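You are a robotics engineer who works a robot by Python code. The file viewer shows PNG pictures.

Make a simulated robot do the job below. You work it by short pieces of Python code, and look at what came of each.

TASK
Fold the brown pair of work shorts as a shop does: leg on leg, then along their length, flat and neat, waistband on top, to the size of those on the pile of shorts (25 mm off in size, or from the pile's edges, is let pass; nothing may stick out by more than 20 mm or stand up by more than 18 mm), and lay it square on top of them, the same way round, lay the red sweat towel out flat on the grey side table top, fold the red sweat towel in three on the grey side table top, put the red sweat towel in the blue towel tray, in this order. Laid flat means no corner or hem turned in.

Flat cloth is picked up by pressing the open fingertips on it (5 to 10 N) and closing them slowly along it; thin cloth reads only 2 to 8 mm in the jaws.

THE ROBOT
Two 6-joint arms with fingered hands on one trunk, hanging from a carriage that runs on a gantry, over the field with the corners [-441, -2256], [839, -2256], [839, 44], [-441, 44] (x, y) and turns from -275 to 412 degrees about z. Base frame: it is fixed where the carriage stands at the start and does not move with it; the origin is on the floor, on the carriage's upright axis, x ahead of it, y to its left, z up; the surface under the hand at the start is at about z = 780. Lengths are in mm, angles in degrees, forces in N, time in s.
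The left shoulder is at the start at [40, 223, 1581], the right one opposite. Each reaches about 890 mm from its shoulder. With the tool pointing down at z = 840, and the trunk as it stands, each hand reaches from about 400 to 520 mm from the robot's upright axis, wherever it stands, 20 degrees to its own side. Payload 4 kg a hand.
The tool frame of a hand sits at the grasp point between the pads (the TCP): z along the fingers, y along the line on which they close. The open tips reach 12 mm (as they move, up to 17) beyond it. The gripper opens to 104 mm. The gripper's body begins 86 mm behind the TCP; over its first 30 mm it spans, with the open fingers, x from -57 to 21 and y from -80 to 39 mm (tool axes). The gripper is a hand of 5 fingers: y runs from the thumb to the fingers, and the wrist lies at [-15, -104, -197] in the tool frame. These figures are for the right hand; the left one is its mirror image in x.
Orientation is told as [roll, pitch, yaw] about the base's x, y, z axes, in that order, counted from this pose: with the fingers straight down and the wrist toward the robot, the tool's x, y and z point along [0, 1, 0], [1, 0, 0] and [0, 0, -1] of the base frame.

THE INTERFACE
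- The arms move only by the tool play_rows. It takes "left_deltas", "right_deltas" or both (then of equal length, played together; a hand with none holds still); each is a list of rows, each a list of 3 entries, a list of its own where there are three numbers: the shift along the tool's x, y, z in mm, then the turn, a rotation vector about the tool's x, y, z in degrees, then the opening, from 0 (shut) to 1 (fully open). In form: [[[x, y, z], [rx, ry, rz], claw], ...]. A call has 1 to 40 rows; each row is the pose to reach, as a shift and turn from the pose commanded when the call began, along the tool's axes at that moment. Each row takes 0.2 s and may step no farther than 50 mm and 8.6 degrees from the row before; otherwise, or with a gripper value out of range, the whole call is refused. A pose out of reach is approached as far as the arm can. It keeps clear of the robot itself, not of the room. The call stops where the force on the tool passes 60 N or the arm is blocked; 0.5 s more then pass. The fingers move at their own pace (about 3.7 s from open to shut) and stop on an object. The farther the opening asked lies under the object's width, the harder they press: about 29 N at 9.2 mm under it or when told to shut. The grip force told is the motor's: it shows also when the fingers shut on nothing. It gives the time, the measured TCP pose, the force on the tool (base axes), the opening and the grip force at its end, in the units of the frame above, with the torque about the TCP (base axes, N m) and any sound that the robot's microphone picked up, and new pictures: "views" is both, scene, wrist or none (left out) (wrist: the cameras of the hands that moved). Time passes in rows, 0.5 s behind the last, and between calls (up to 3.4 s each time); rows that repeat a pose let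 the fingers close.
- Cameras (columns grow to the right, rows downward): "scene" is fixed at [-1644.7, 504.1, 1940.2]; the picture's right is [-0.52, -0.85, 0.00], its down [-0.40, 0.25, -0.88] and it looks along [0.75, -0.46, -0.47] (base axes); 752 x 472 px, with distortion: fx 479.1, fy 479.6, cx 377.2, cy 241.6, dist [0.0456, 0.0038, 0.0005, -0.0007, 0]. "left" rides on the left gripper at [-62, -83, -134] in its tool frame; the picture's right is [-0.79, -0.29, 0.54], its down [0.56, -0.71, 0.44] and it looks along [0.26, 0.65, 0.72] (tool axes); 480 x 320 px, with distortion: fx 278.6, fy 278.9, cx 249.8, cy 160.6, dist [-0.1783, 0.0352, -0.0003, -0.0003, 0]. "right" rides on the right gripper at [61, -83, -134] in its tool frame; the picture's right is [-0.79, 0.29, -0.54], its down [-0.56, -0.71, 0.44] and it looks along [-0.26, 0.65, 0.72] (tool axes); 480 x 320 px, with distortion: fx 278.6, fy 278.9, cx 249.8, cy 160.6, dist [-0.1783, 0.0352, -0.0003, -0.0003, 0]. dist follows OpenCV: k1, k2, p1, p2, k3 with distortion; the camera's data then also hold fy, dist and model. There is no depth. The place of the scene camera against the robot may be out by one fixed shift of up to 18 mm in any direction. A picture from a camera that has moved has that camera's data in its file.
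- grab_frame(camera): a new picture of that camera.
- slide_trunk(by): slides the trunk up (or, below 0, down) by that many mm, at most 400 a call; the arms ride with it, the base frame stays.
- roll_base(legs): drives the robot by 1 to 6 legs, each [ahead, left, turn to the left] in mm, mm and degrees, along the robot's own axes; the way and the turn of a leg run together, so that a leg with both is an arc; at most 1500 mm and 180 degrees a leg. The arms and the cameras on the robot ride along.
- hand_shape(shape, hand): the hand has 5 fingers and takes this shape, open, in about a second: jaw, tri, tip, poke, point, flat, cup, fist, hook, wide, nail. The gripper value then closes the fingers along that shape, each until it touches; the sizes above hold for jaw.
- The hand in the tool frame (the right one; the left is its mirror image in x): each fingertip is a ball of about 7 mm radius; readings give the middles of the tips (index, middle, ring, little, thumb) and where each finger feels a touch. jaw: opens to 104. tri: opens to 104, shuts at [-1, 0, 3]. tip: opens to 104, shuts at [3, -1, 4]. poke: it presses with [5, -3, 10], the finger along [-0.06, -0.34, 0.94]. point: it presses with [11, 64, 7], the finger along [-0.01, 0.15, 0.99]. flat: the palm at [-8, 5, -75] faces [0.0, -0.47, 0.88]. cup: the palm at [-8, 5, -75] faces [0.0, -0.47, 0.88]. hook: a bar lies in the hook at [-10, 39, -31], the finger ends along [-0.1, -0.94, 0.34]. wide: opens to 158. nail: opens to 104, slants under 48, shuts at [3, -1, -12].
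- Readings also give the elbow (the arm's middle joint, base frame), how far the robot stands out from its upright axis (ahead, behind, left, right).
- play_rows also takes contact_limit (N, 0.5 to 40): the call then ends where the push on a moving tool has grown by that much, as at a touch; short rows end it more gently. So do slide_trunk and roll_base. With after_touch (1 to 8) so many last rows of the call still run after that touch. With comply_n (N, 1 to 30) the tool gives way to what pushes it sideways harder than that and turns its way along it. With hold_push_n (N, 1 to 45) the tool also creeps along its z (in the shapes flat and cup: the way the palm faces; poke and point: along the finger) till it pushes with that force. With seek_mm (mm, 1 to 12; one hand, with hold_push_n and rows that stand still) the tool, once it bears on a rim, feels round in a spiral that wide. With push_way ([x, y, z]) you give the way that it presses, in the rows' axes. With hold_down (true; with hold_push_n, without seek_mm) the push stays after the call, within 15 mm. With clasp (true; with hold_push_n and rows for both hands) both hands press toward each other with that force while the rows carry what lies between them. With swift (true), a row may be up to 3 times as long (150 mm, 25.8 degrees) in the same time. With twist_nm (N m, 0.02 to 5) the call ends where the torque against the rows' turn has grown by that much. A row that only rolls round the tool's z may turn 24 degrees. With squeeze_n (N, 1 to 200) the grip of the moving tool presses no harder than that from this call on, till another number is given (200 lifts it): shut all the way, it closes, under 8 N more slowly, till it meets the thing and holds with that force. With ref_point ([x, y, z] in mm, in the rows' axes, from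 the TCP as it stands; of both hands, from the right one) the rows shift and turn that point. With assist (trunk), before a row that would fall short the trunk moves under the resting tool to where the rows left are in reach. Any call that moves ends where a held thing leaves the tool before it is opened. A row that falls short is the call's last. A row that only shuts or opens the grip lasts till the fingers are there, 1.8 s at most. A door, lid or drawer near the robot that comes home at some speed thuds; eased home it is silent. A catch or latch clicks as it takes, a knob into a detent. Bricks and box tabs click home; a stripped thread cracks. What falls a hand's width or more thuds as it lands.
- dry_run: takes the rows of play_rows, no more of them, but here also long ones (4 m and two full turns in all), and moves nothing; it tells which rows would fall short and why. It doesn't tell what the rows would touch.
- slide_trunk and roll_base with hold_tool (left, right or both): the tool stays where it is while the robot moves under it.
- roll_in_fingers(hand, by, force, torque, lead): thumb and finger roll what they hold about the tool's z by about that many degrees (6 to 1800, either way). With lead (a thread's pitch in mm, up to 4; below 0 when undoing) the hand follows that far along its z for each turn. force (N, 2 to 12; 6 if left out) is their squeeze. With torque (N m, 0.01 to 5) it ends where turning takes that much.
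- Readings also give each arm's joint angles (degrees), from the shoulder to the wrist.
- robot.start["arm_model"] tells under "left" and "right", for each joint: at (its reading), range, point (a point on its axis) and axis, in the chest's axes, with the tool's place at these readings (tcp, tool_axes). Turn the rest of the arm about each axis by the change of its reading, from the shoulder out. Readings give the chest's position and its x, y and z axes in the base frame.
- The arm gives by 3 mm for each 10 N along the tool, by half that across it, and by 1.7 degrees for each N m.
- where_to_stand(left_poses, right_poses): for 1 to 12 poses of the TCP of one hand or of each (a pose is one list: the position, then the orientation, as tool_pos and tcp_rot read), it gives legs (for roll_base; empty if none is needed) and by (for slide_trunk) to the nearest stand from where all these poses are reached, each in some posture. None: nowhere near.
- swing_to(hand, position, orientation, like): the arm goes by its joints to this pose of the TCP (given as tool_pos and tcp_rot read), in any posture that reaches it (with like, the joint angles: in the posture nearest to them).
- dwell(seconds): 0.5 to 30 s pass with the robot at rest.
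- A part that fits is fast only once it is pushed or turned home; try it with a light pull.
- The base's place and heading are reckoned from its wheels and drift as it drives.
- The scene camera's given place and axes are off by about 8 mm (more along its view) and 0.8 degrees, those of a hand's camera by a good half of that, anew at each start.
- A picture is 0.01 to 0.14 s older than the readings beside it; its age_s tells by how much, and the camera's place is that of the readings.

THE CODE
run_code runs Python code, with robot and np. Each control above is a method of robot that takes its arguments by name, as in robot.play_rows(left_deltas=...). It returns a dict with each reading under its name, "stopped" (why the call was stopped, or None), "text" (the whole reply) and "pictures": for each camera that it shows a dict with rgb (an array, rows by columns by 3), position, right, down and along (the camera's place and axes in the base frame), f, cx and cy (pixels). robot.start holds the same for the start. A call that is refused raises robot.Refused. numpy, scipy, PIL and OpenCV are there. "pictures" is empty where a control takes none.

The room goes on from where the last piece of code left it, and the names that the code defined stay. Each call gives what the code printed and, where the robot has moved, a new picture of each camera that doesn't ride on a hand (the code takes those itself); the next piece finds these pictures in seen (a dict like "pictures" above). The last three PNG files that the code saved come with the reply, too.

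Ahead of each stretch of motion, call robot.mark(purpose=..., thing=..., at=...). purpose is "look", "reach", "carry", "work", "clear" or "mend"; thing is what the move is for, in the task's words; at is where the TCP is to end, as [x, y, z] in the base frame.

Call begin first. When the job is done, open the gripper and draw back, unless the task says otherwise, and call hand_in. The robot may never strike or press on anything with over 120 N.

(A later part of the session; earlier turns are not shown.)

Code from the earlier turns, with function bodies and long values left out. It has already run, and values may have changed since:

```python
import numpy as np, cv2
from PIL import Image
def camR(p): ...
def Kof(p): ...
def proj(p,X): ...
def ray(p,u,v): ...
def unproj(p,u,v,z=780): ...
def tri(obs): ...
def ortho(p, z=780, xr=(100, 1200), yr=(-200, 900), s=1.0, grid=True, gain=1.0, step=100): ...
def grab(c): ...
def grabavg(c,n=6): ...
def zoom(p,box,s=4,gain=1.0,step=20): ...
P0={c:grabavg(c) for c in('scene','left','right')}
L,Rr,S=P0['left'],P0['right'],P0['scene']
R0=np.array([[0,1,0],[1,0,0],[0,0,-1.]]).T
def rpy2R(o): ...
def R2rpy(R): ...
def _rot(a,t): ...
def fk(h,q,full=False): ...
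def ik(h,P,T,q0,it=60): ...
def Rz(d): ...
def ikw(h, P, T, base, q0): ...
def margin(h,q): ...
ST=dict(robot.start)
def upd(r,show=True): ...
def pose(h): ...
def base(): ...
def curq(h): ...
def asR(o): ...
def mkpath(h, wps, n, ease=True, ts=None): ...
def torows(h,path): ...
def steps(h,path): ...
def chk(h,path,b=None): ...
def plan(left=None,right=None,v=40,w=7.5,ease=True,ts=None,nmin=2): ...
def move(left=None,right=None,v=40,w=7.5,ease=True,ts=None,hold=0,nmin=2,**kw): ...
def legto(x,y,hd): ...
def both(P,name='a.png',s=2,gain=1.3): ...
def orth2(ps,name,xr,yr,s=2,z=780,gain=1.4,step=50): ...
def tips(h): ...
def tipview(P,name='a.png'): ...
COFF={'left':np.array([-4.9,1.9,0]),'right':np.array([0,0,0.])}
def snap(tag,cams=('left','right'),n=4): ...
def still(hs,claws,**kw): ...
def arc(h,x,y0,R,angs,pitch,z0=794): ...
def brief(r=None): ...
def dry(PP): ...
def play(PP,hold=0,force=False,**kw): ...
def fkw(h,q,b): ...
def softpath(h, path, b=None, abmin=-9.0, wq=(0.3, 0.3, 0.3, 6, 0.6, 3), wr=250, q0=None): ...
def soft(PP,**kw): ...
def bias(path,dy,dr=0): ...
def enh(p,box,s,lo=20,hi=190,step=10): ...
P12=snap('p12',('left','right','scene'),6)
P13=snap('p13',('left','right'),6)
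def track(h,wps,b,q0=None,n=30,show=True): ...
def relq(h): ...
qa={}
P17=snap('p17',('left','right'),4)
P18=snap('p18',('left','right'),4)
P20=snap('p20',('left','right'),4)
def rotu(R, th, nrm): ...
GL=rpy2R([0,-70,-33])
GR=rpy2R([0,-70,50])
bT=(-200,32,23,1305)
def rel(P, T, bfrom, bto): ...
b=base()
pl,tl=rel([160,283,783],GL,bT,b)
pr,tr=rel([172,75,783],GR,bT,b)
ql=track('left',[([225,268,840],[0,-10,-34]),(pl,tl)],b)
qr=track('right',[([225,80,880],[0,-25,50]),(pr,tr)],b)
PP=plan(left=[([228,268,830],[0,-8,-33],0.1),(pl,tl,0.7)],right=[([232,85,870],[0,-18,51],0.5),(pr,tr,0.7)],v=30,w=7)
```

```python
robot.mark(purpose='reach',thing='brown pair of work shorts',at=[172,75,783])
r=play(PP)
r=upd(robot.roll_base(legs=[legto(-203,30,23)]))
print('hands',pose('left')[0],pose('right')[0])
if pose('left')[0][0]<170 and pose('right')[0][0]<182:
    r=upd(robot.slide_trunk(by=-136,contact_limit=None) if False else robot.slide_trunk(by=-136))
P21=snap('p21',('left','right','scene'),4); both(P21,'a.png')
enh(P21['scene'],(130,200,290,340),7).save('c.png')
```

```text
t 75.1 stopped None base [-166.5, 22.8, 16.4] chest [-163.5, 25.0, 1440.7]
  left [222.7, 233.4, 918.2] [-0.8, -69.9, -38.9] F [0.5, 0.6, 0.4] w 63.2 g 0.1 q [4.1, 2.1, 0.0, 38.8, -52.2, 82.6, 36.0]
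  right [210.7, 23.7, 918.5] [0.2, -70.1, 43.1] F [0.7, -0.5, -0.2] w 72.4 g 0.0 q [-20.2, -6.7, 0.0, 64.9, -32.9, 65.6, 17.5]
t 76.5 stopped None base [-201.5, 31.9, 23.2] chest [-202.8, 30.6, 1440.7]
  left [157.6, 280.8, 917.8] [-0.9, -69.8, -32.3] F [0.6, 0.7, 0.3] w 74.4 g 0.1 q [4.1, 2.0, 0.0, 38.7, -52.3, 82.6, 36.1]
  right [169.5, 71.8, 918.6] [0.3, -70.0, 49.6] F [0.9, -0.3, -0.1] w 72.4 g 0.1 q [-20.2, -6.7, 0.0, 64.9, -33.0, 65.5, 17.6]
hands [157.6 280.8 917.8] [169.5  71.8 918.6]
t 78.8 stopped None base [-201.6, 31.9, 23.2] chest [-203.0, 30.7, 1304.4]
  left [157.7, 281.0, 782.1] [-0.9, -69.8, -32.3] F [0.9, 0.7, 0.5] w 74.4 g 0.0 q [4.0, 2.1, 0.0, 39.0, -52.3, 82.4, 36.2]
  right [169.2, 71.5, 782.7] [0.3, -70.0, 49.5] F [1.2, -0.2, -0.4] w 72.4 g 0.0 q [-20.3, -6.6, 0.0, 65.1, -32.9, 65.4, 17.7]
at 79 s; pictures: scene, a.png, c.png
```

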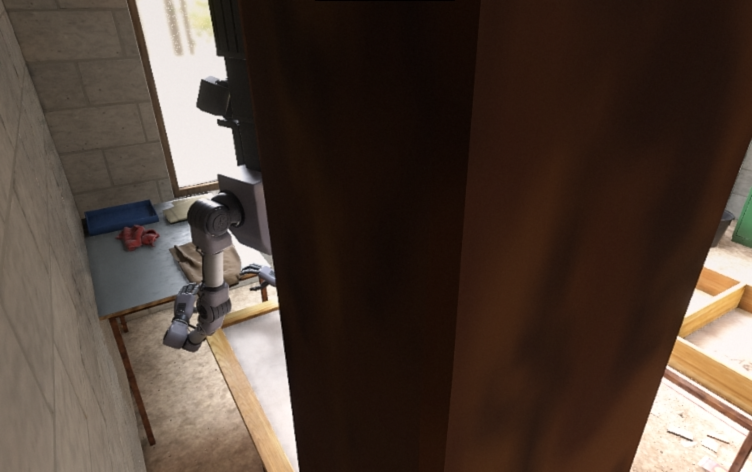

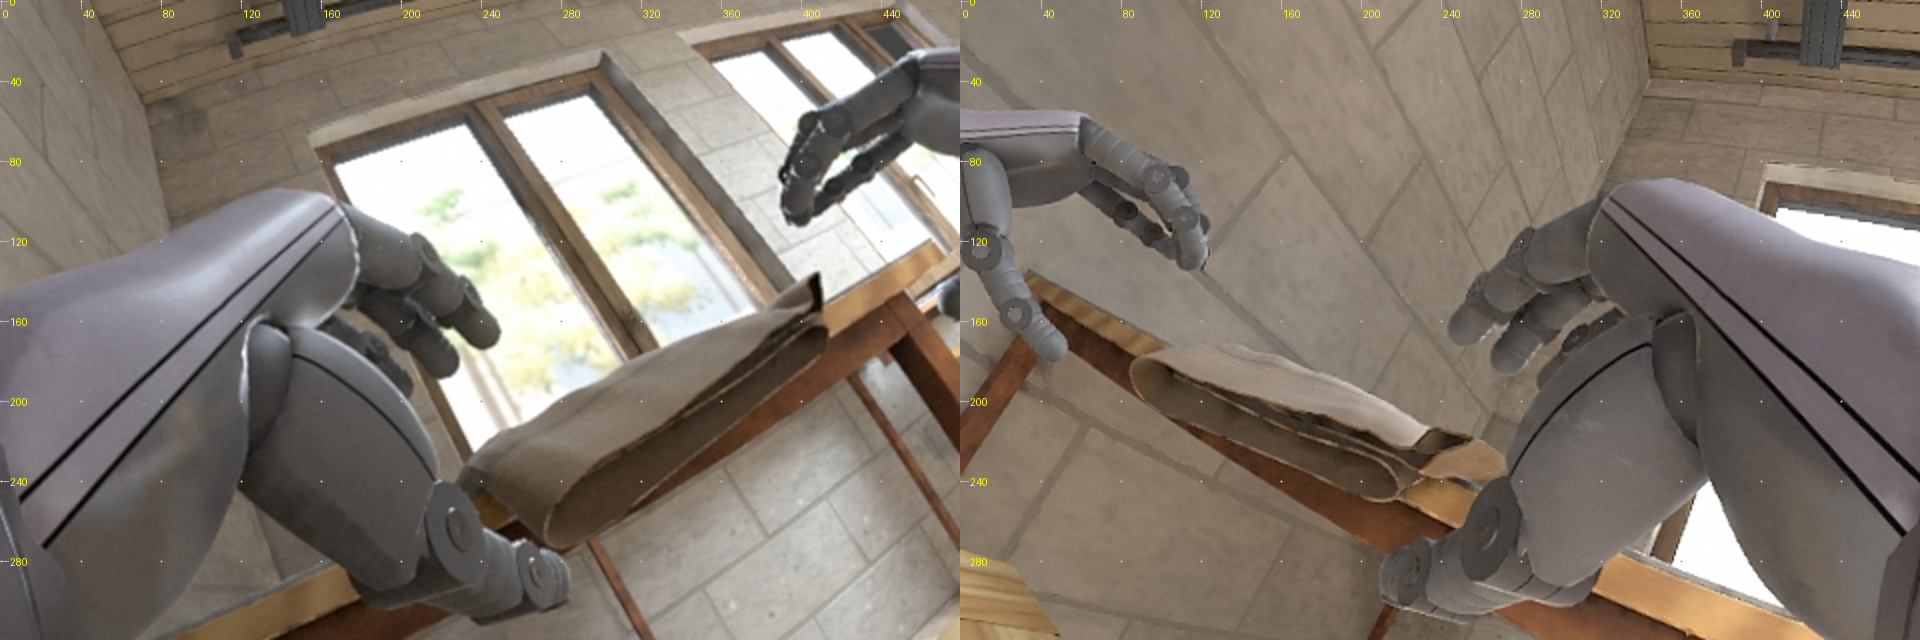

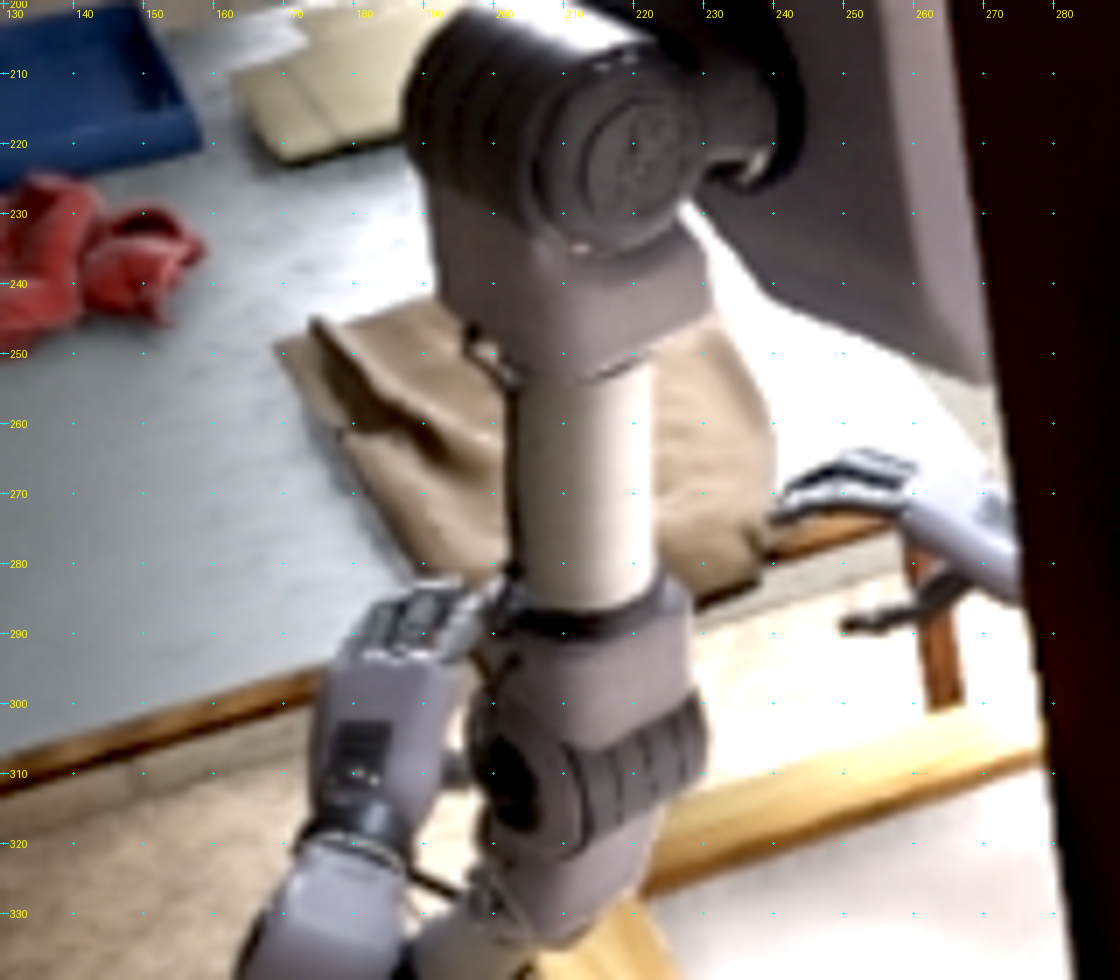

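```python
L_,R_=P21['left'],P21['right']
print('cf end',tri([(L_,273,268),(R_,85,184)]))
print('bottom leg end',tri([(L_,413,167),(R_,218,246)]))
print('top leg end',tri([(L_,408,136),(R_,256,219)]))
# bottom edge curve: intersect with plane along the edge
for u,v in[(282,273),(300,262),(340,233),(380,202),(405,181)]:
    d=ray(L_,u,v); o=L_['position']
    # edge plane x = 190+(268-y)*0.07
    t=(190+(268-o[1])*0.07-o[0])/(d[0]+0.07*d[1]); print(o+t*d)
im=Image.new('RGB',(1900,900))
im.paste(zoom(L_,(220,120,430,290),4.5,1.5),(0,0)); im.paste(zoom(R_,(70,150,290,280),4.3,1.5),(950,0)); im.save('a.png')
```

```text
cf end (array([189.2, 269.6, 750.4]), [array([0.2, 0.4]), array([ 0.2, -0.2])])
bottom leg end (array([203.8, 101.7, 762.9]), [array([1.1, 1.7]), array([ 1.2, -2.4])])
top leg end (array([202.4,  83.7, 791.9]), [array([0.9, 1.7]), array([ 1. , -2.4])])
[190.2 265.5 744.8]
[191.3 250.  745.3]
[194.1 210.1 748.9]
[197.5 161.3 753.5]
[200.1 123.2 757.6]
at 79 s; pictures: a.png
```

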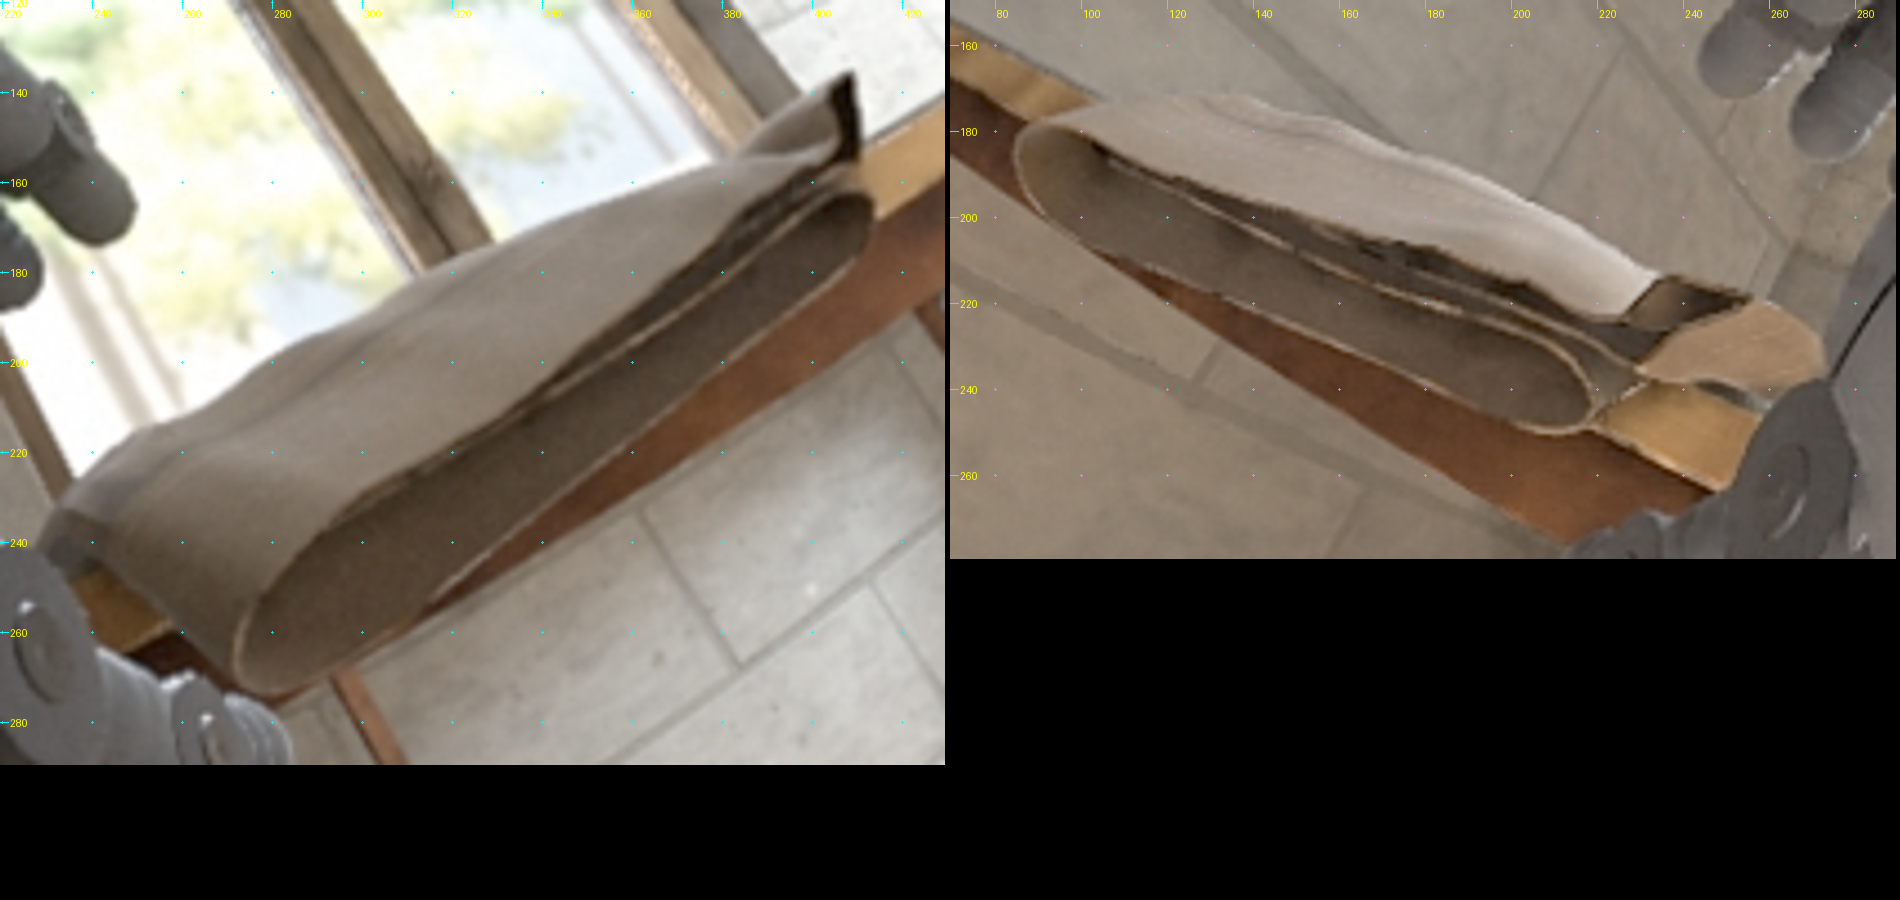

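```python
robot.mark(purpose='reach',thing='brown pair of work shorts',at=[215,120,786])
r=move(left=[([180,270,770],GL,0.7),([217,247,770],GL,0.7)],right=[([192,95,776],GR,0.7),([222,128,776],GR,0.7)],v=14)
P22=snap('p22',('left','right'),3); both(P22,'a.png')
r=move(left=[([207,253,785],GL,0.0)],right=[([215,120,786],GR,0.0)],nmin=13,ease=False,hold=3)
P23=snap('p23',('left','right'),3); both(P23,'b.png'); print(ST['left_fingertips'],ST['right_fingertips'])
```

```text
t 80.9 stopped None base [-201.6, 31.9, 23.2] chest [-202.9, 30.6, 1304.5]
  left [217.0, 246.8, 769.7] [0.4, -69.9, -33.5] F [0.4, 0.5, 0.7] w 74.4 g 0.2 q [16.9, -3.0, 0.0, 17.5, -53.5, 84.3, 26.1]
  right [222.2, 128.8, 776.1] [0.2, -70.0, 49.6] F [0.7, -0.5, -0.4] w 72.4 g 0.0 q [-9.0, -9.5, 0.0, 54.5, -33.7, 63.4, 15.5]
t 84.8 stopped None base [-201.6, 31.9, 23.2] chest [-202.8, 30.8, 1304.5]
  left [206.9, 253.2, 785.4] [0.1, -70.1, -33.1] F [1.3, -1.4, 2.6] w 0.4 g 28.8 q [10.2, -2.2, 0.0, 31.8, -54.1, 80.5, 32.9]
  right [215.3, 120.1, 786.2] [0.2, -70.1, 50.2] F [1.2, 1.4, 1.6] w 6.0 g 28.9 q [-11.8, -9.0, 0.0, 59.3, -34.9, 62.3, 17.8]
[[-6.7, 8.8, 4.6], [10.4, 8.4, 5.0], [26.1, 4.1, 1.4], [44.5, 2.8, -11.6], [-0.2, -7.2, 2.1]] [[5.6, 11.9, 4.4], [-10.0, 11.7, 4.3], [-25.5, 5.6, 0.8], [-43.5, 5.3, -12.3], [1.1, -4.4, 0.3]]
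at 85 s; pictures: scene, a.png, b.png
```

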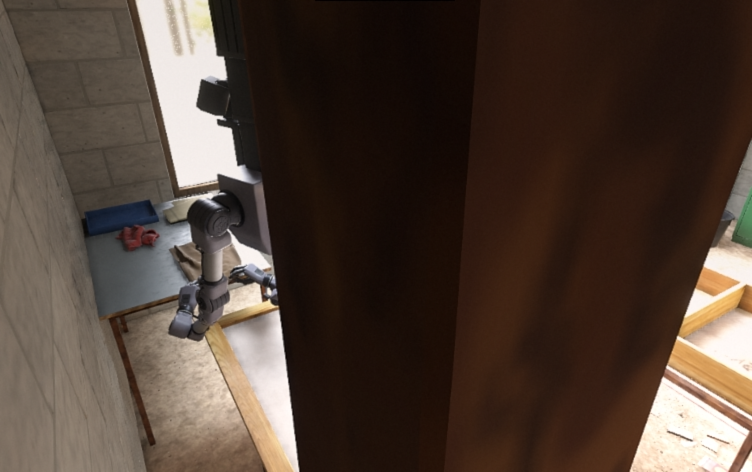

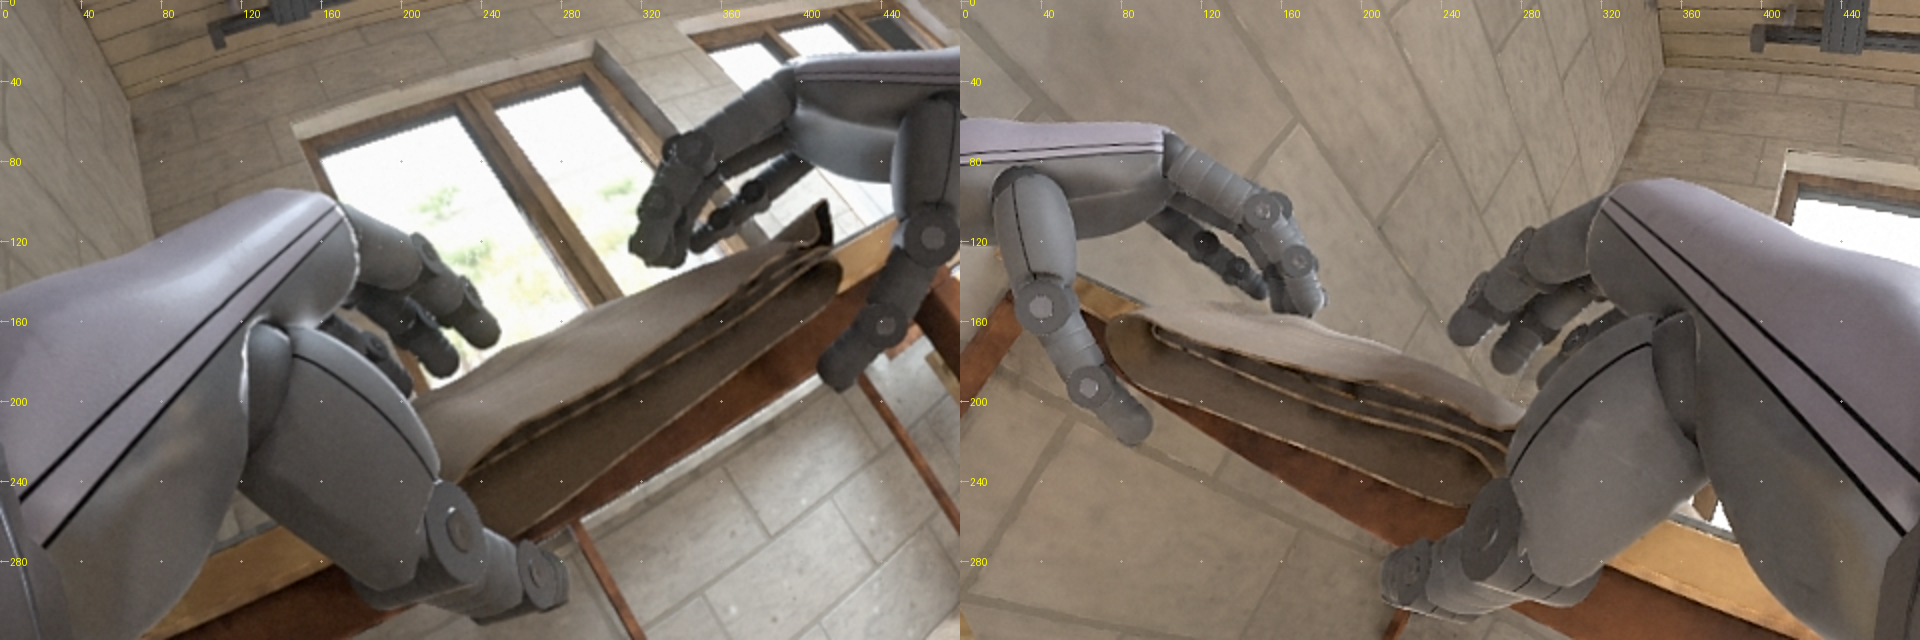

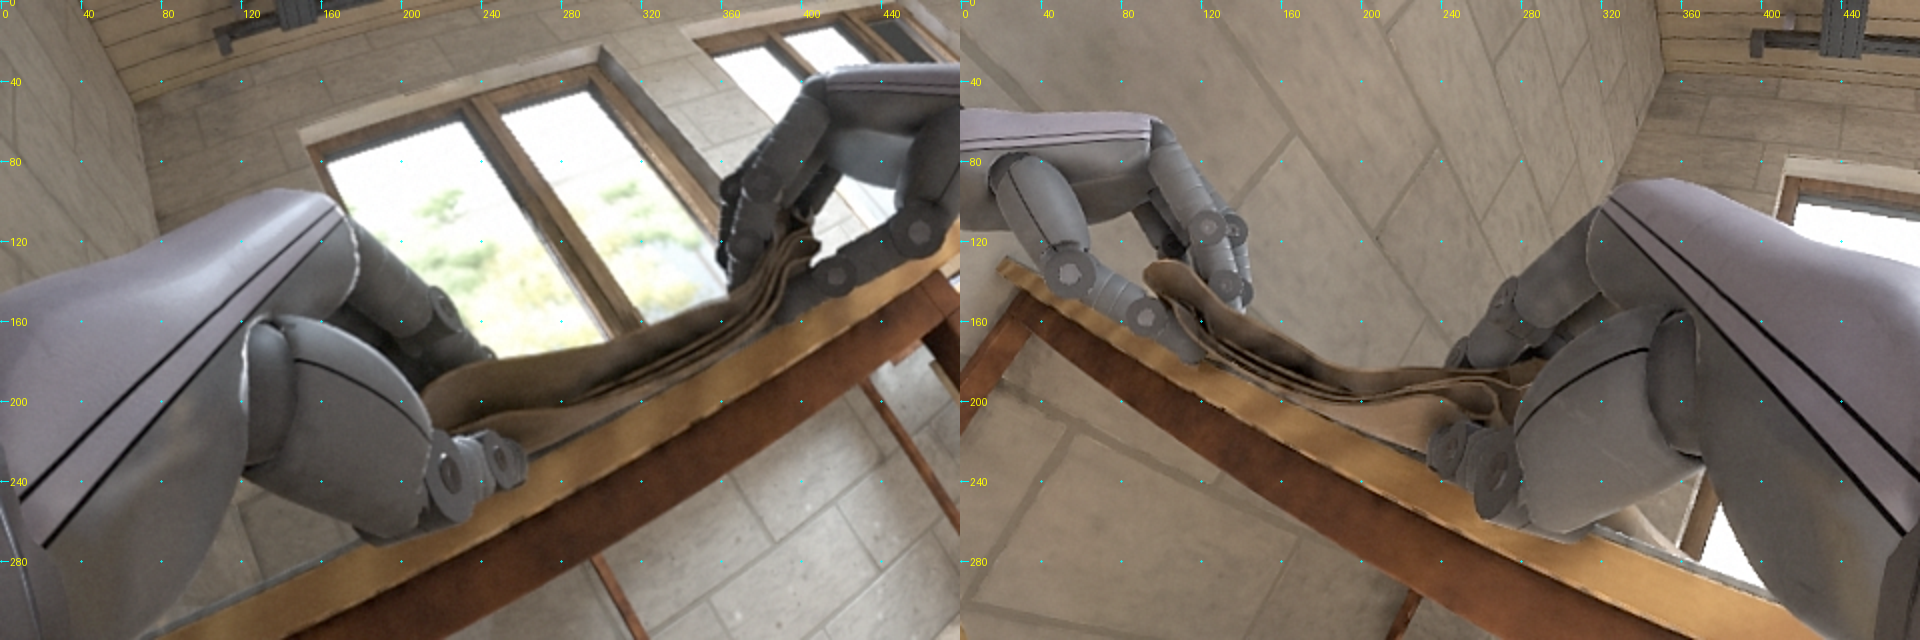

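```python
NR=5.0
def hands(c,nrm,th,half=68,dz=0,tw=(0,0)):
    u=Rz(nrm)@np.array([0,1.,0]); c=np.array(c,float)
    Tl=Rz(nrm-NR+tw[0])@rotu(GL,th,NR); Tr=Rz(nrm-NR+tw[1])@rotu(GR,th,NR)
    return (c+half*u+[0,0,dz/2],Tl,0),(c-half*u-[0,0,dz/2],Tr,0)
def track2(ws,b,q0=None):
    q={}
    for i,h in enumerate(('left','right')): q[h]=track(h,[w[i] for w in ws],b,None if q0 is None else q0[h])
    return q
b=base()
q=track2([hands([235,190,830],6,12),hands([310,197,920],8,35)],b)
b2=(b[0],b[1],b[2],1625)
q=track2([hands([310,197,1240],8,35),hands([340,200,1300],12,55)],b2,q)
print('pile')
for bC in[(835,-330,72,1625),(835,-420,76,1625)]:
    q2=track2([hands([1005,225,1300],86.5,55),hands([1000,-50,1060],86.5,65),hands([1005,100,1030],86.5,80)],bC,q)
for bD in[(835,-270,72,1480),(835,-240,70,1450)]:
    track2([hands([1005,225,830],86.5,80),hands([1005,225,830],86.5,100)],bD,q2)
```

```text
left [227.9 257.6 830. ] [-14.7 -59.7 -18.6] q [  2.6  -2.3  58.3 -65.1  62.1  58.8] err 0.1 min|q5| 62 minab -2 dq 1
left [300.5 264.3 920. ] [-26.6 -38.   -7.5] q [  11.1   -1.4   76.2 -103.4   52.   116.5] err 0.1 min|q5| 51 minab -2 dq 2
right [242.1 122.4 830. ] [ 17.3 -60.3  35.2] q [-15.9  -8.7  77.8 -45.3  43.   40.1] err 0.0 min|q5| 43 minab -9 dq 1
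right [319.5 129.7 920. ] [ 31.5 -39.1  26.2] q [ -6.2   5.2  93.8 -98.6  28.1 125.3] err 0.2 min|q5| 27 minab -9 dq 4
left [ 300.5  264.3 1240. ] [-26.6 -38.   -7.5] q [  11.1   -1.4   76.1 -103.3   52.   116.4] err 0.2 min|q5| 52 minab -1 dq 0
left [ 325.9  266.5 1300. ] [-32.1 -18.6  -0.8] q [  22.1   -0.9   83.4 -130.2   66.   157.8] err 0.1 min|q5| 52 minab -1 dq 2
right [ 319.5  129.7 1240. ] [ 31.5 -39.1  26.2] q [ -6.2   5.2  93.7 -98.5  28.1 125.1] err 0.2 min|q5| 28 minab 5 dq 0
right [ 354.1  133.5 1300. ] [ 38.  -19.9  26.9] q [   9.1   15.9   97.6 -122.4   51.2  172. ] err 13.1 min|q5| 29 minab 6 dq 3
pile
left [ 937.1  229.2 1300. ] [-32.1 -18.6  73.7] q [  10.1    4.2  104.2 -147.9   56.6  172. ] err 50.5 min|q5| 57 minab -1 dq 1
left [ 932.1  -45.8 1060. ] [-34.4  -8.8  74.2] q [ -32.4  -14.7   91.7 -119.8   26.5  130.7] err 49.0 min|q5| 27 minab -15 dq 4
left [ 937.1  104.2 1030. ] [-37.6   5.9  74.3] q [  -2.4   -1.6   72.3 -136.6   40.5  169.9] err 0.2 min|q5| 27 minab -14 dq 3
right [1072.9  220.8 1300. ] [ 38.  -19.9 101.4] q [  28.5    6.    68.5 -112.3   69.2  146.5] err 0.1 min|q5| 52 minab 6 dq 1
right [1067.9  -54.2 1060. ] [ 40.6 -10.3 100.7] q [-11.9  14.8  74.3 -93.8  60.6 120.9] err 0.2 min|q5| 61 minab 6 dq 2
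right [1072.9   95.8 1030. ] [ 44.3   4.3 100.5] q [  21.7    6.9   34.2 -111.8   63.3  128.8] err 0.2 min|q5| 61 minab 7 dq 3
left [ 937.1  229.2 1300. ] [-32.1 -18.6  73.7] q [  25.3    1.3   80.6 -143.2   52.2  172. ] err 12.7 min|q5| 52 minab -1 dq 1
left [ 932.1  -45.8 1060. ] [-34.4  -8.8  74.2] q [ -17.1   -9.8   84.4 -128.8   31.6  144.5] err 12.7 min|q5| 32 minab -10 dq 3
left [ 937.1  104.2 1030. ] [-37.6   5.9  74.3] q [  15.7   -2.1   49.1 -131.4   39.1  161.1] err 0.1 min|q5| 32 minab -9 dq 2
right [1072.9  220.8 1300. ] [ 38.  -19.9 101.4] q [  42.2    6.1   44.5 -109.5   63.   137.3] err 0.2 min|q5| 52 minab 6 dq 3
right [1067.9  -54.2 1060. ] [ 40.6 -10.3 100.7] q [ -1.1  12.9  64.2 -95.5  59.  122.6] err 0.2 min|q5| 59 minab 6 dq 2
right [1072.9   95.8 1030. ] [ 44.3   4.3 100.5] q [  41.9    6.5    3.3 -105.6   55.7  116.4] err 193.7 min|q5| 53 minab 6 dq 14
left [937.1 229.2 830. ] [-37.6   5.9  74.3] q [  13.7   -1.    39.1 -116.1   30.2  146. ] err 0.0 min|q5| 30 minab -2 dq 1
left [937.1 229.2 830. ] [-42.1  25.4  73. ] q [  26.5    1.3   22.5 -125.9   42.7  164.1] err 0.1 min|q5| 31 minab -1 dq 1
right [1072.9  220.8  830. ] [ 44.3   4.3 100.5] q [ 51.    2.7   2.  -95.4  49.7  94. ] err 159.1 min|q5| 50 minab 3 dq 9
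right [1072.9  220.8  830. ] [ 49.5  23.7 101.8] q [  62.1    3.     2.  -112.    49.   115.3] err 360.9 min|q5| 49 minab 3 dq 6
left [937.1 229.2 830. ] [-37.6   5.9  74.3] q [   3.7    0.7   59.8 -128.5   35.4  163.3] err 0.0 min|q5| 35 minab -2 dq 0
left [937.1 229.2 830. ] [-42.1  25.4  73. ] q [  13.3    2.9   50.7 -134.4   51.9  172. ] err 29.3 min|q5| 36 minab 1 dq 1
right [1072.9  220.8  830. ] [ 44.3   4.3 100.5] q [ 48.5   2.4   2.  -99.8  51.8  98.4] err 159.0 min|q5| 52 minab 2 dq 12
right [1072.9  220.8  830. ] [ 49.5  23.7 101.8] q [  56.5    2.8    2.  -118.5   53.7  123.7] err 254.6 min|q5| 51 minab 2 dq 12
at 85 s; pictures: none, as the robot has not moved
```

```python
def move2(ws,**kw): return move(left=[w[0] for w in ws],right=[w[1] for w in ws],**kw)
robot.mark(purpose='carry',thing='brown pair of work shorts',at=[330,130,1290])
r=move2([hands([225,189,830],5,10),hands([290,195,930],7,35)],v=22,w=6)
r=upd(robot.slide_trunk(by=320))
P24=snap('p24',('left','right','scene'),4); both(P24,'a.png')
enh(P24['scene'],(110,120,290,320),6).save('c.png')
```

```text
t 88.1 stopped None base [-201.6, 31.9, 23.2] chest [-203.3, 30.5, 1304.4]
  left [280.9, 261.6, 928.9] [-27.0, -38.0, -8.1] F [1.1, -4.6, -0.4] w 0.0 g 29.2 q [8.4, 0.0, 0.0, 81.4, -103.6, 53.4, 119.4]
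  right [296.8, 128.0, 929.5] [31.9, -39.1, 24.5] F [0.1, 4.3, -1.4] w 2.8 g 28.7 q [-9.9, 4.0, 0.0, 99.3, -103.5, 27.2, 129.9]
t 92.6 stopped None base [-201.6, 31.9, 23.2] chest [-203.2, 30.6, 1625.0]
  left [281.3, 262.4, 1248.3] [-27.0, -38.0, -8.0] F [0.9, -5.1, -0.9] w 0.0 g 28.6 q [8.5, 0.0, 0.0, 81.0, -103.4, 53.4, 119.1]
  right [297.3, 128.2, 1248.5] [31.8, -39.1, 24.6] F [0.3, 4.8, -2.4] w 1.2 g 29.0 q [-9.8, 4.0, 0.0, 99.0, -103.1, 27.2, 129.3]
at 94 s; pictures: scene, a.png, c.png
```

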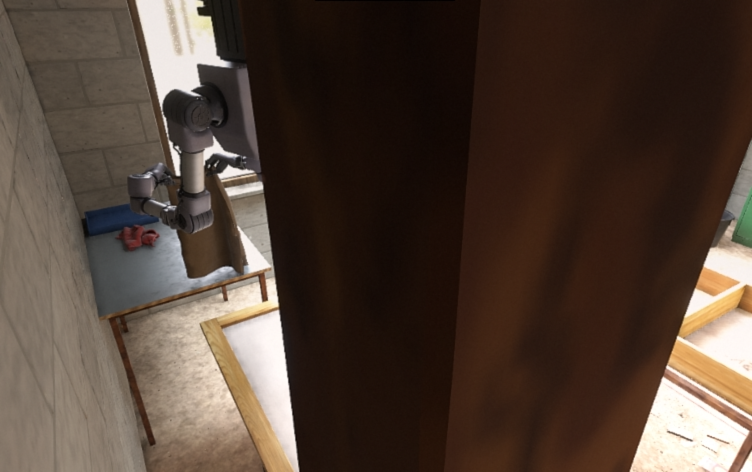

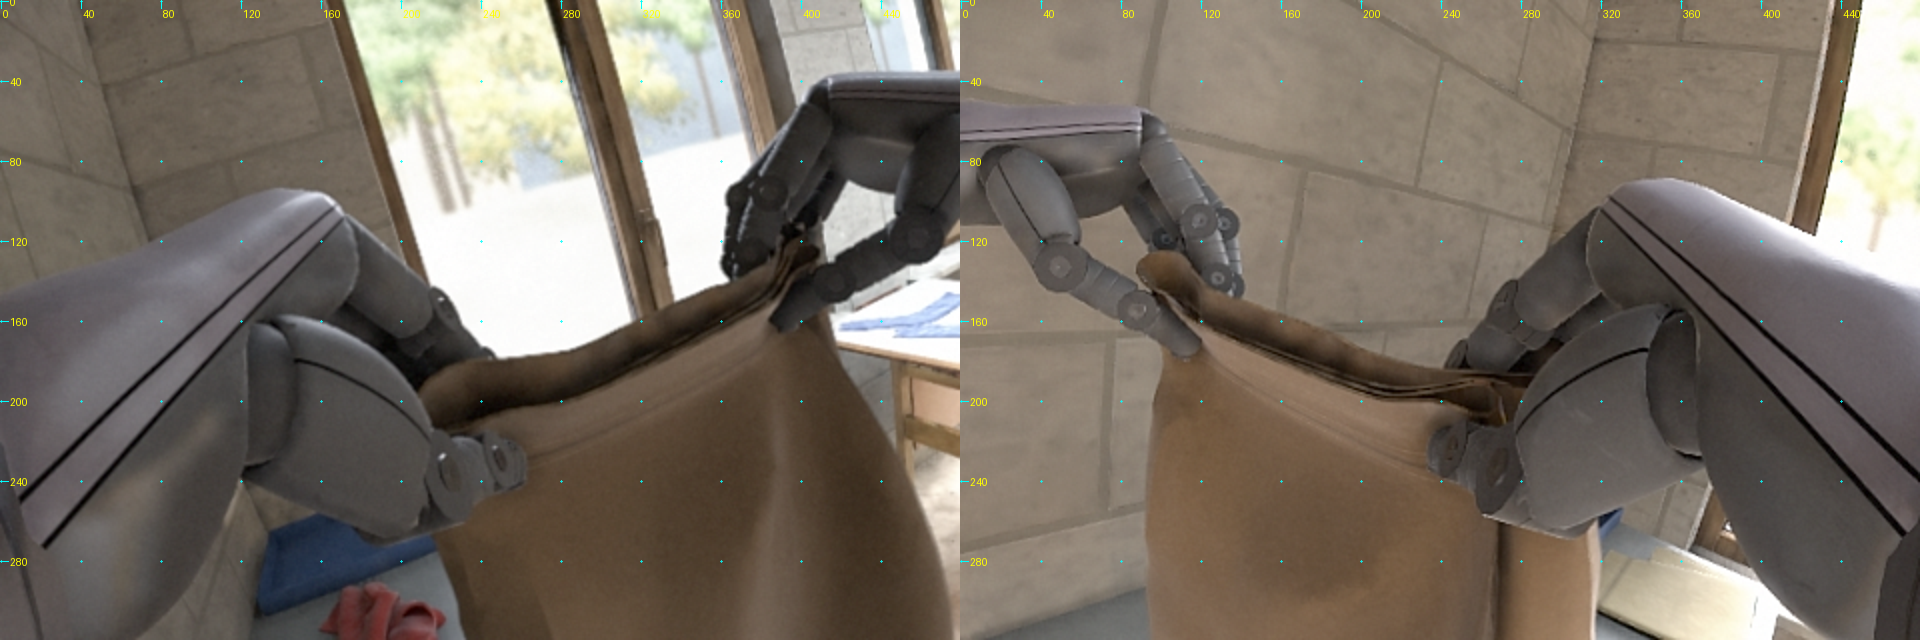

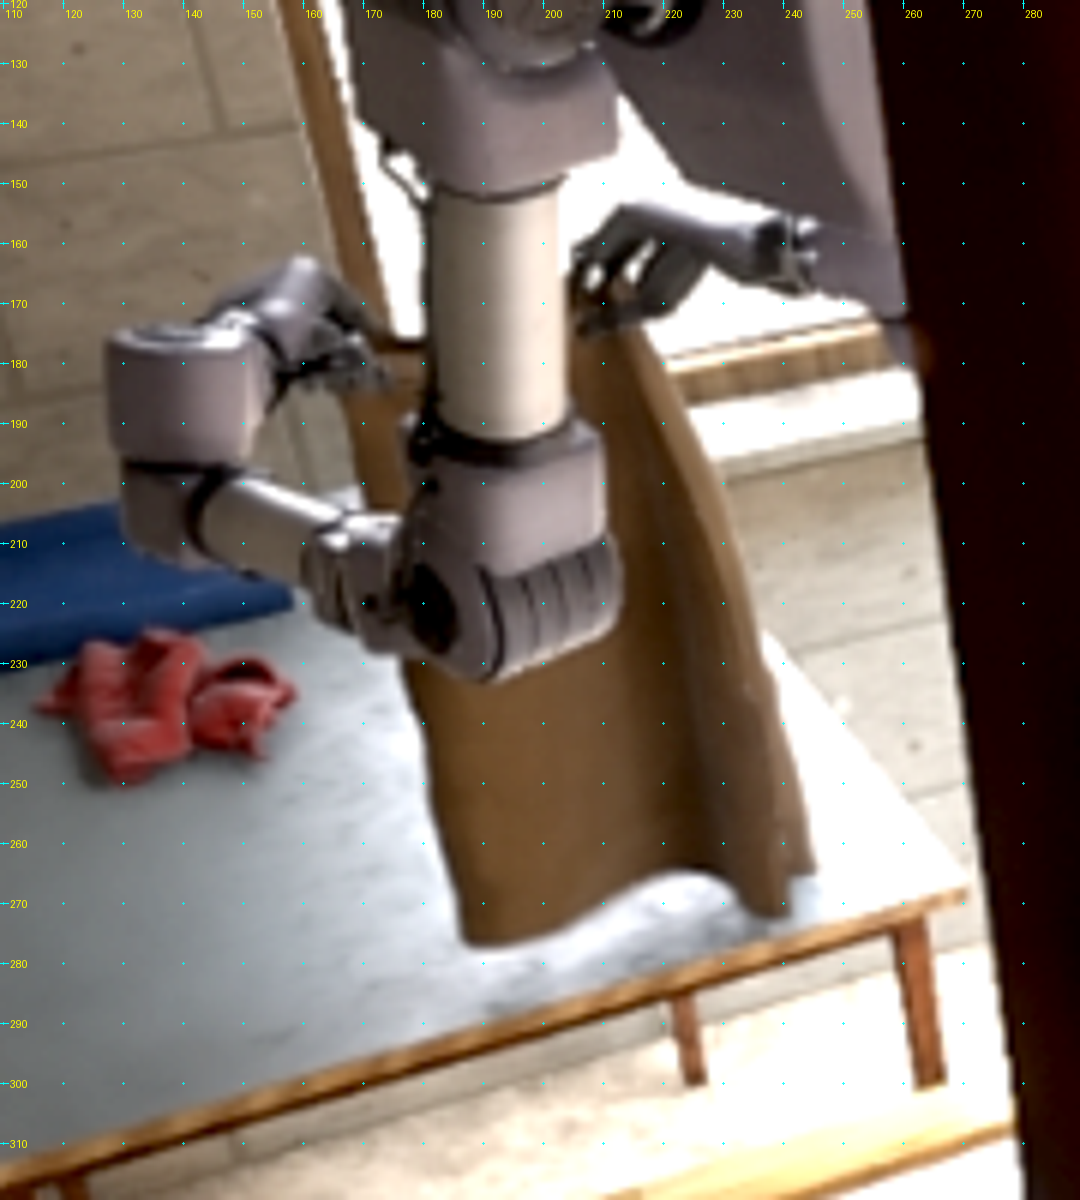

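```python
brief()
S24=snap('s24',('scene',),8)['scene']
for h in('left','right'): print(h,'scene px',proj(S24,pose(h)[0]))
for z in(782,795,810):
    print(z,[ (unproj(S24,u,v,z)-[30,-22,0]).round()[:2] for u,v in[(187,277),(200,275),(222,265),(240,272),(245,265)]])
enh(S24,(165,160,265,290),9,10,170).save('a.png')
```

```text
t 92.6 stopped None base [-201.6, 31.9, 23.2] chest [-203.2, 30.6, 1625.0]
  left [281.3, 262.4, 1248.3] [-27.0, -38.0, -8.0] F [0.9, -5.1, -0.9] w 0.0 g 28.6 q [8.5, 0.0, 0.0, 81.0, -103.4, 53.4, 119.1]
  right [297.3, 128.2, 1248.5] [31.8, -39.1, 24.6] F [0.3, 4.8, -2.4] w 1.2 g 29.0 q [-9.8, 4.0, 0.0, 99.0, -103.1, 27.2, 129.3]
  !! cut short leg 1
  !! right hand out of reach, approached as far as the arm can row 9 (row 9: the arm would meet the robot's body; short by 26.0 mm and 1.0 degrees)
left scene px [[171.8 185. ]]
right scene px [[206.2 177.5]]
782 [array([337., 293.]), array([324., 240.]), array([361., 131.]), array([255.,  79.]), array([304.,  40.])]
795 [array([315., 295.]), array([302., 243.]), array([338., 136.]), array([234.,  84.]), array([282.,  46.])]
810 [array([289., 298.]), array([276., 246.]), array([312., 141.]), array([209.,  90.]), array([257.,  52.])]
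at 97 s; pictures: a.png
```

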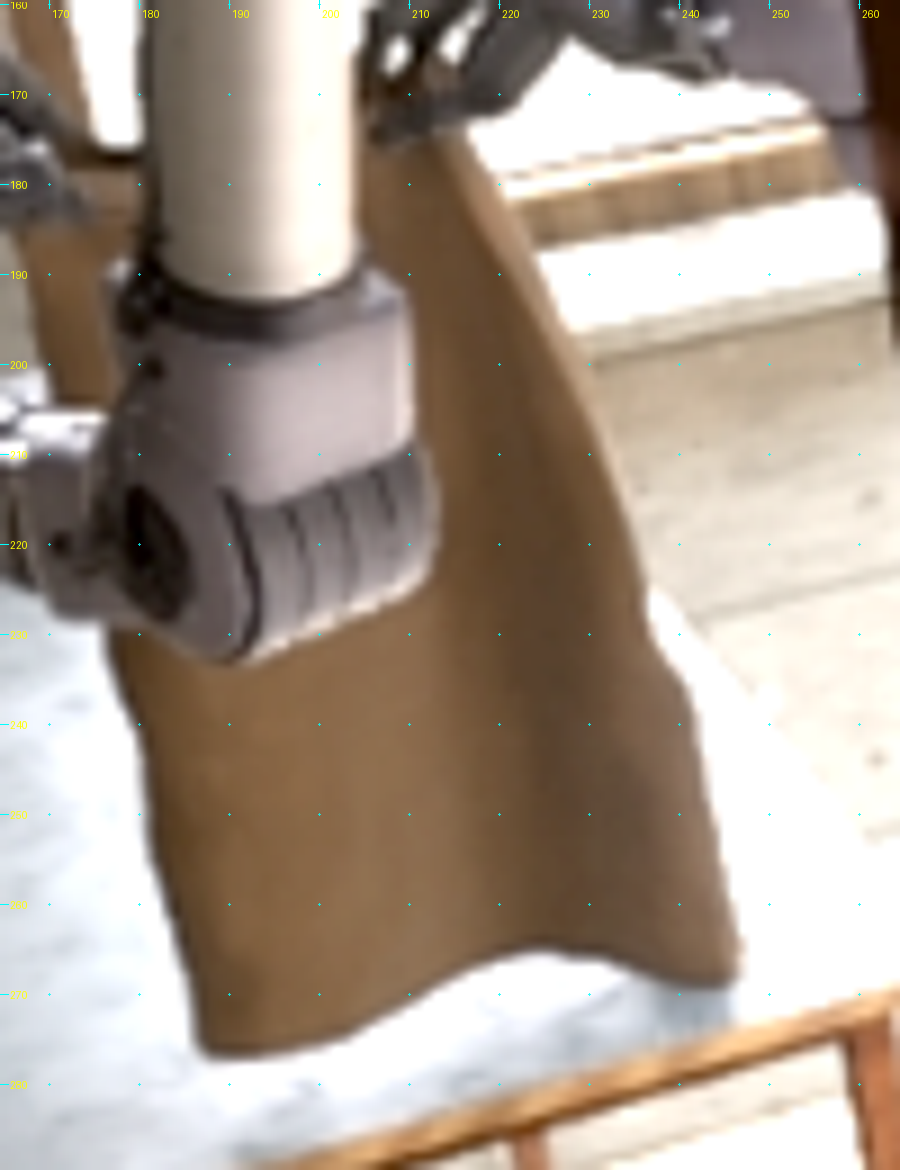

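```python
for k in [k for k in ST if 'cut short' in k or 'out of reach' in k]: ST.pop(k)
P25=snap('p25',('left','right'),4)
L0=dict(P0['left']); L0['position']=np.array(P0['left']['position'])+R0@COFF['left']
im=Image.new('RGB',(1900,1200))
im.paste(zoom(P17['left'],(120,5,220,95),7,1.0,10),(0,0))
im.paste(zoom(P18['left'],(70,5,160,105),6,1.0,10),(700,0))
im.paste(zoom(P25['right'],(300,240,420,320),5.4,0.8,10),(1250,0))
im.paste(zoom(P12['right'],(290,240,420,320),5.4,1.3,10),(0,650))
im.paste(zoom(P13['right'],(235,265,360,320),5.4,1.3,10),(720,650))
im.paste(zoom(L0,(220,0,300,45),6,1.3,10),(1400,650))
im.save('a.png')
print('near-left',tri([(L0,252,31),(Rr,121.5,45.5)]),'far wb',tri([(L0,232,11),(Rr,167,7.5)]))
```

```text
near-left (array([925.8, 242.2, 791.4]), [array([1.5, 0.3]), array([-0.3, -2.3])]) far wb (array([1106.3,  251.3,  796.2]), [array([1.2, 0.4]), array([-0. , -1.7])])
at 97 s; pictures: a.png
```

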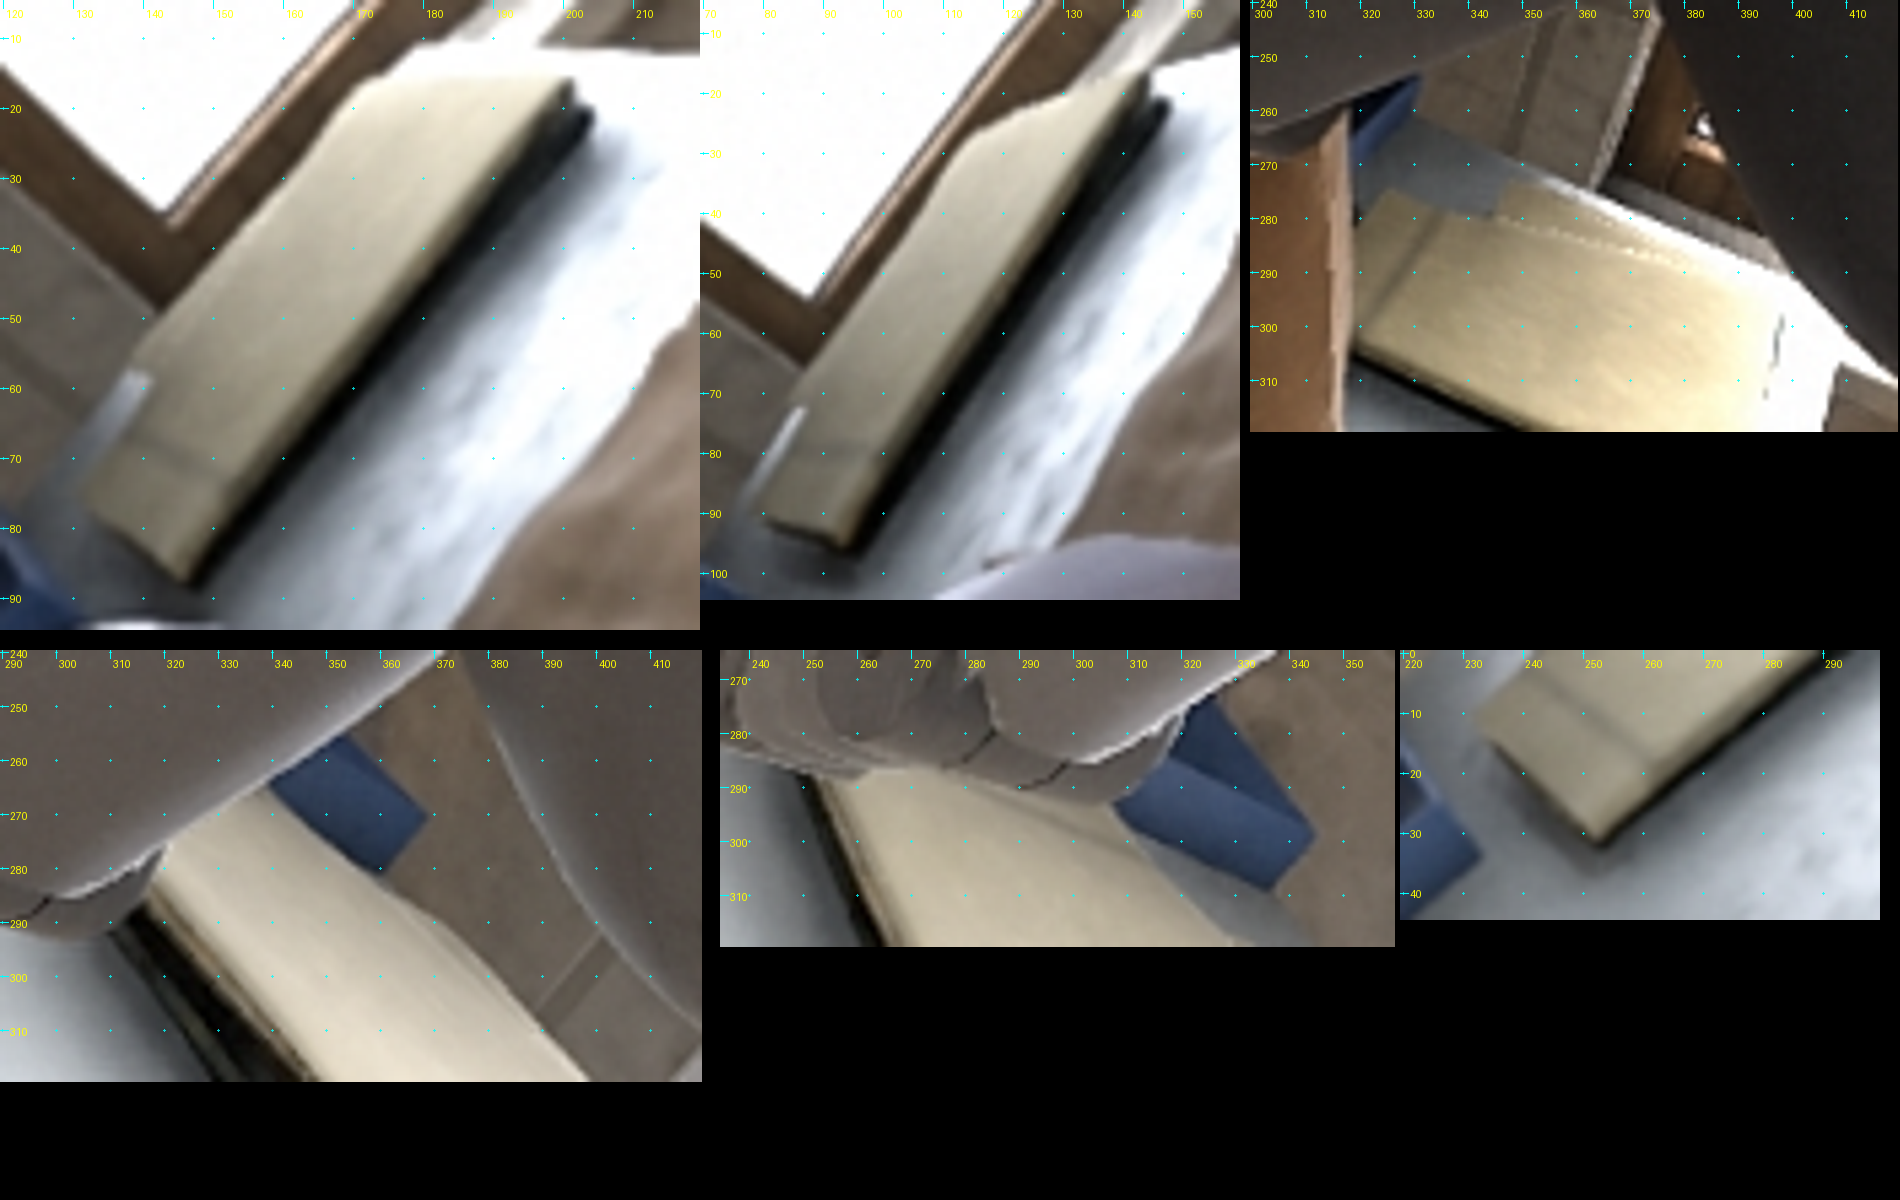

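```python
A_,B_=P17['left'],P18['left']
print('near-right top',tri([(A_,201.5,16),(B_,144,16),(Rr,242,119)]))
print('near-right bottom',tri([(A_,204.5,21.5),(B_,147.5,22.5),(Rr,235,122.5)]))
print('near-left top',tri([(A_,146,86.5),(B_,94,94.5),(L0,252,31),(Rr,121.5,45.5)]))
print('far wb top',tri([(A_,132,76),(B_,79,90),(L0,232,11),(Rr,167,7.5),(P25['right'],324,274.5)]))
print('far fold top',tri([(A_,170,17),(B_,113,27),(Rr,267,57)]))
print('hem corner',tri([(Rr,206,10.5),(P25['right'],347,272.5),(A_,137.5,55)]))
print('tray corner top/bottom',tri([(P12['right'],368.5,270.5),(P13['right'],344.5,298.5),(L0,209,1)]),tri([(P12['right'],360,281),(P13['right'],337,309)]))
```

```text
near-right top (array([939. , -16.6, 805.4]), [array([ 1., -1.]), array([ 0.5, -0.1]), array([-1.6, -2.1])])
near-right bottom (array([939.4, -11.3, 787.1]), [array([ 0.9, -0.4]), array([ 0.7, -0.6]), array([-1.5, -2.2])])
near-left top (array([922.4, 241. , 794.5]), [array([0.3, 0.4]), array([-0.2,  0.1]), array([ 1.6, -0.3]), array([-0.5, -2.3])])
far wb top (array([1107.9,  251.1,  797. ]), [array([-0.3, -0.3]), array([-0.5,  0.5]), array([ 0.9, -0. ]), array([ 0.5, -2.2]), array([-0.1,  1.3])])
far fold top (array([1176.6,    3.8,  812.7]), [array([ 1.5, -1.1]), array([ 0.9, -0.3]), array([-1.9, -3.2])])
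hem corner (array([1176.9,  184.8,  810.7]), [array([ 0. , -2.1]), array([0.1, 1.3]), array([ 0.1, -0.2])])
tray corner top/bottom (array([1275.3,  294.7,  816.9]), [array([-0.1,  0. ]), array([-0.1,  0.1]), array([-0.1, -0.2])]) (array([1279.7,  295.3,  780.5]), [array([0.4, 0.3]), array([-0.4, -0.4])])
at 97 s; pictures: none, as the robot has not moved
```

```python
S0=P0['scene']
im=Image.new('RGB',(1900,1300))
im.paste(enh(S24,(75,190,235,255),8,0,230),(0,0))
im.paste(enh(S0,(85,240,155,325),8,0,200),(1300,0))
im.paste(enh(S0,(170,215,280,285),8,30,255),(0,560))
im.paste(enh(S24,(160,160,225,195),12,0,170),(950,720))
im.save('a.png')
```

```text
at 97 s; pictures: a.png
```

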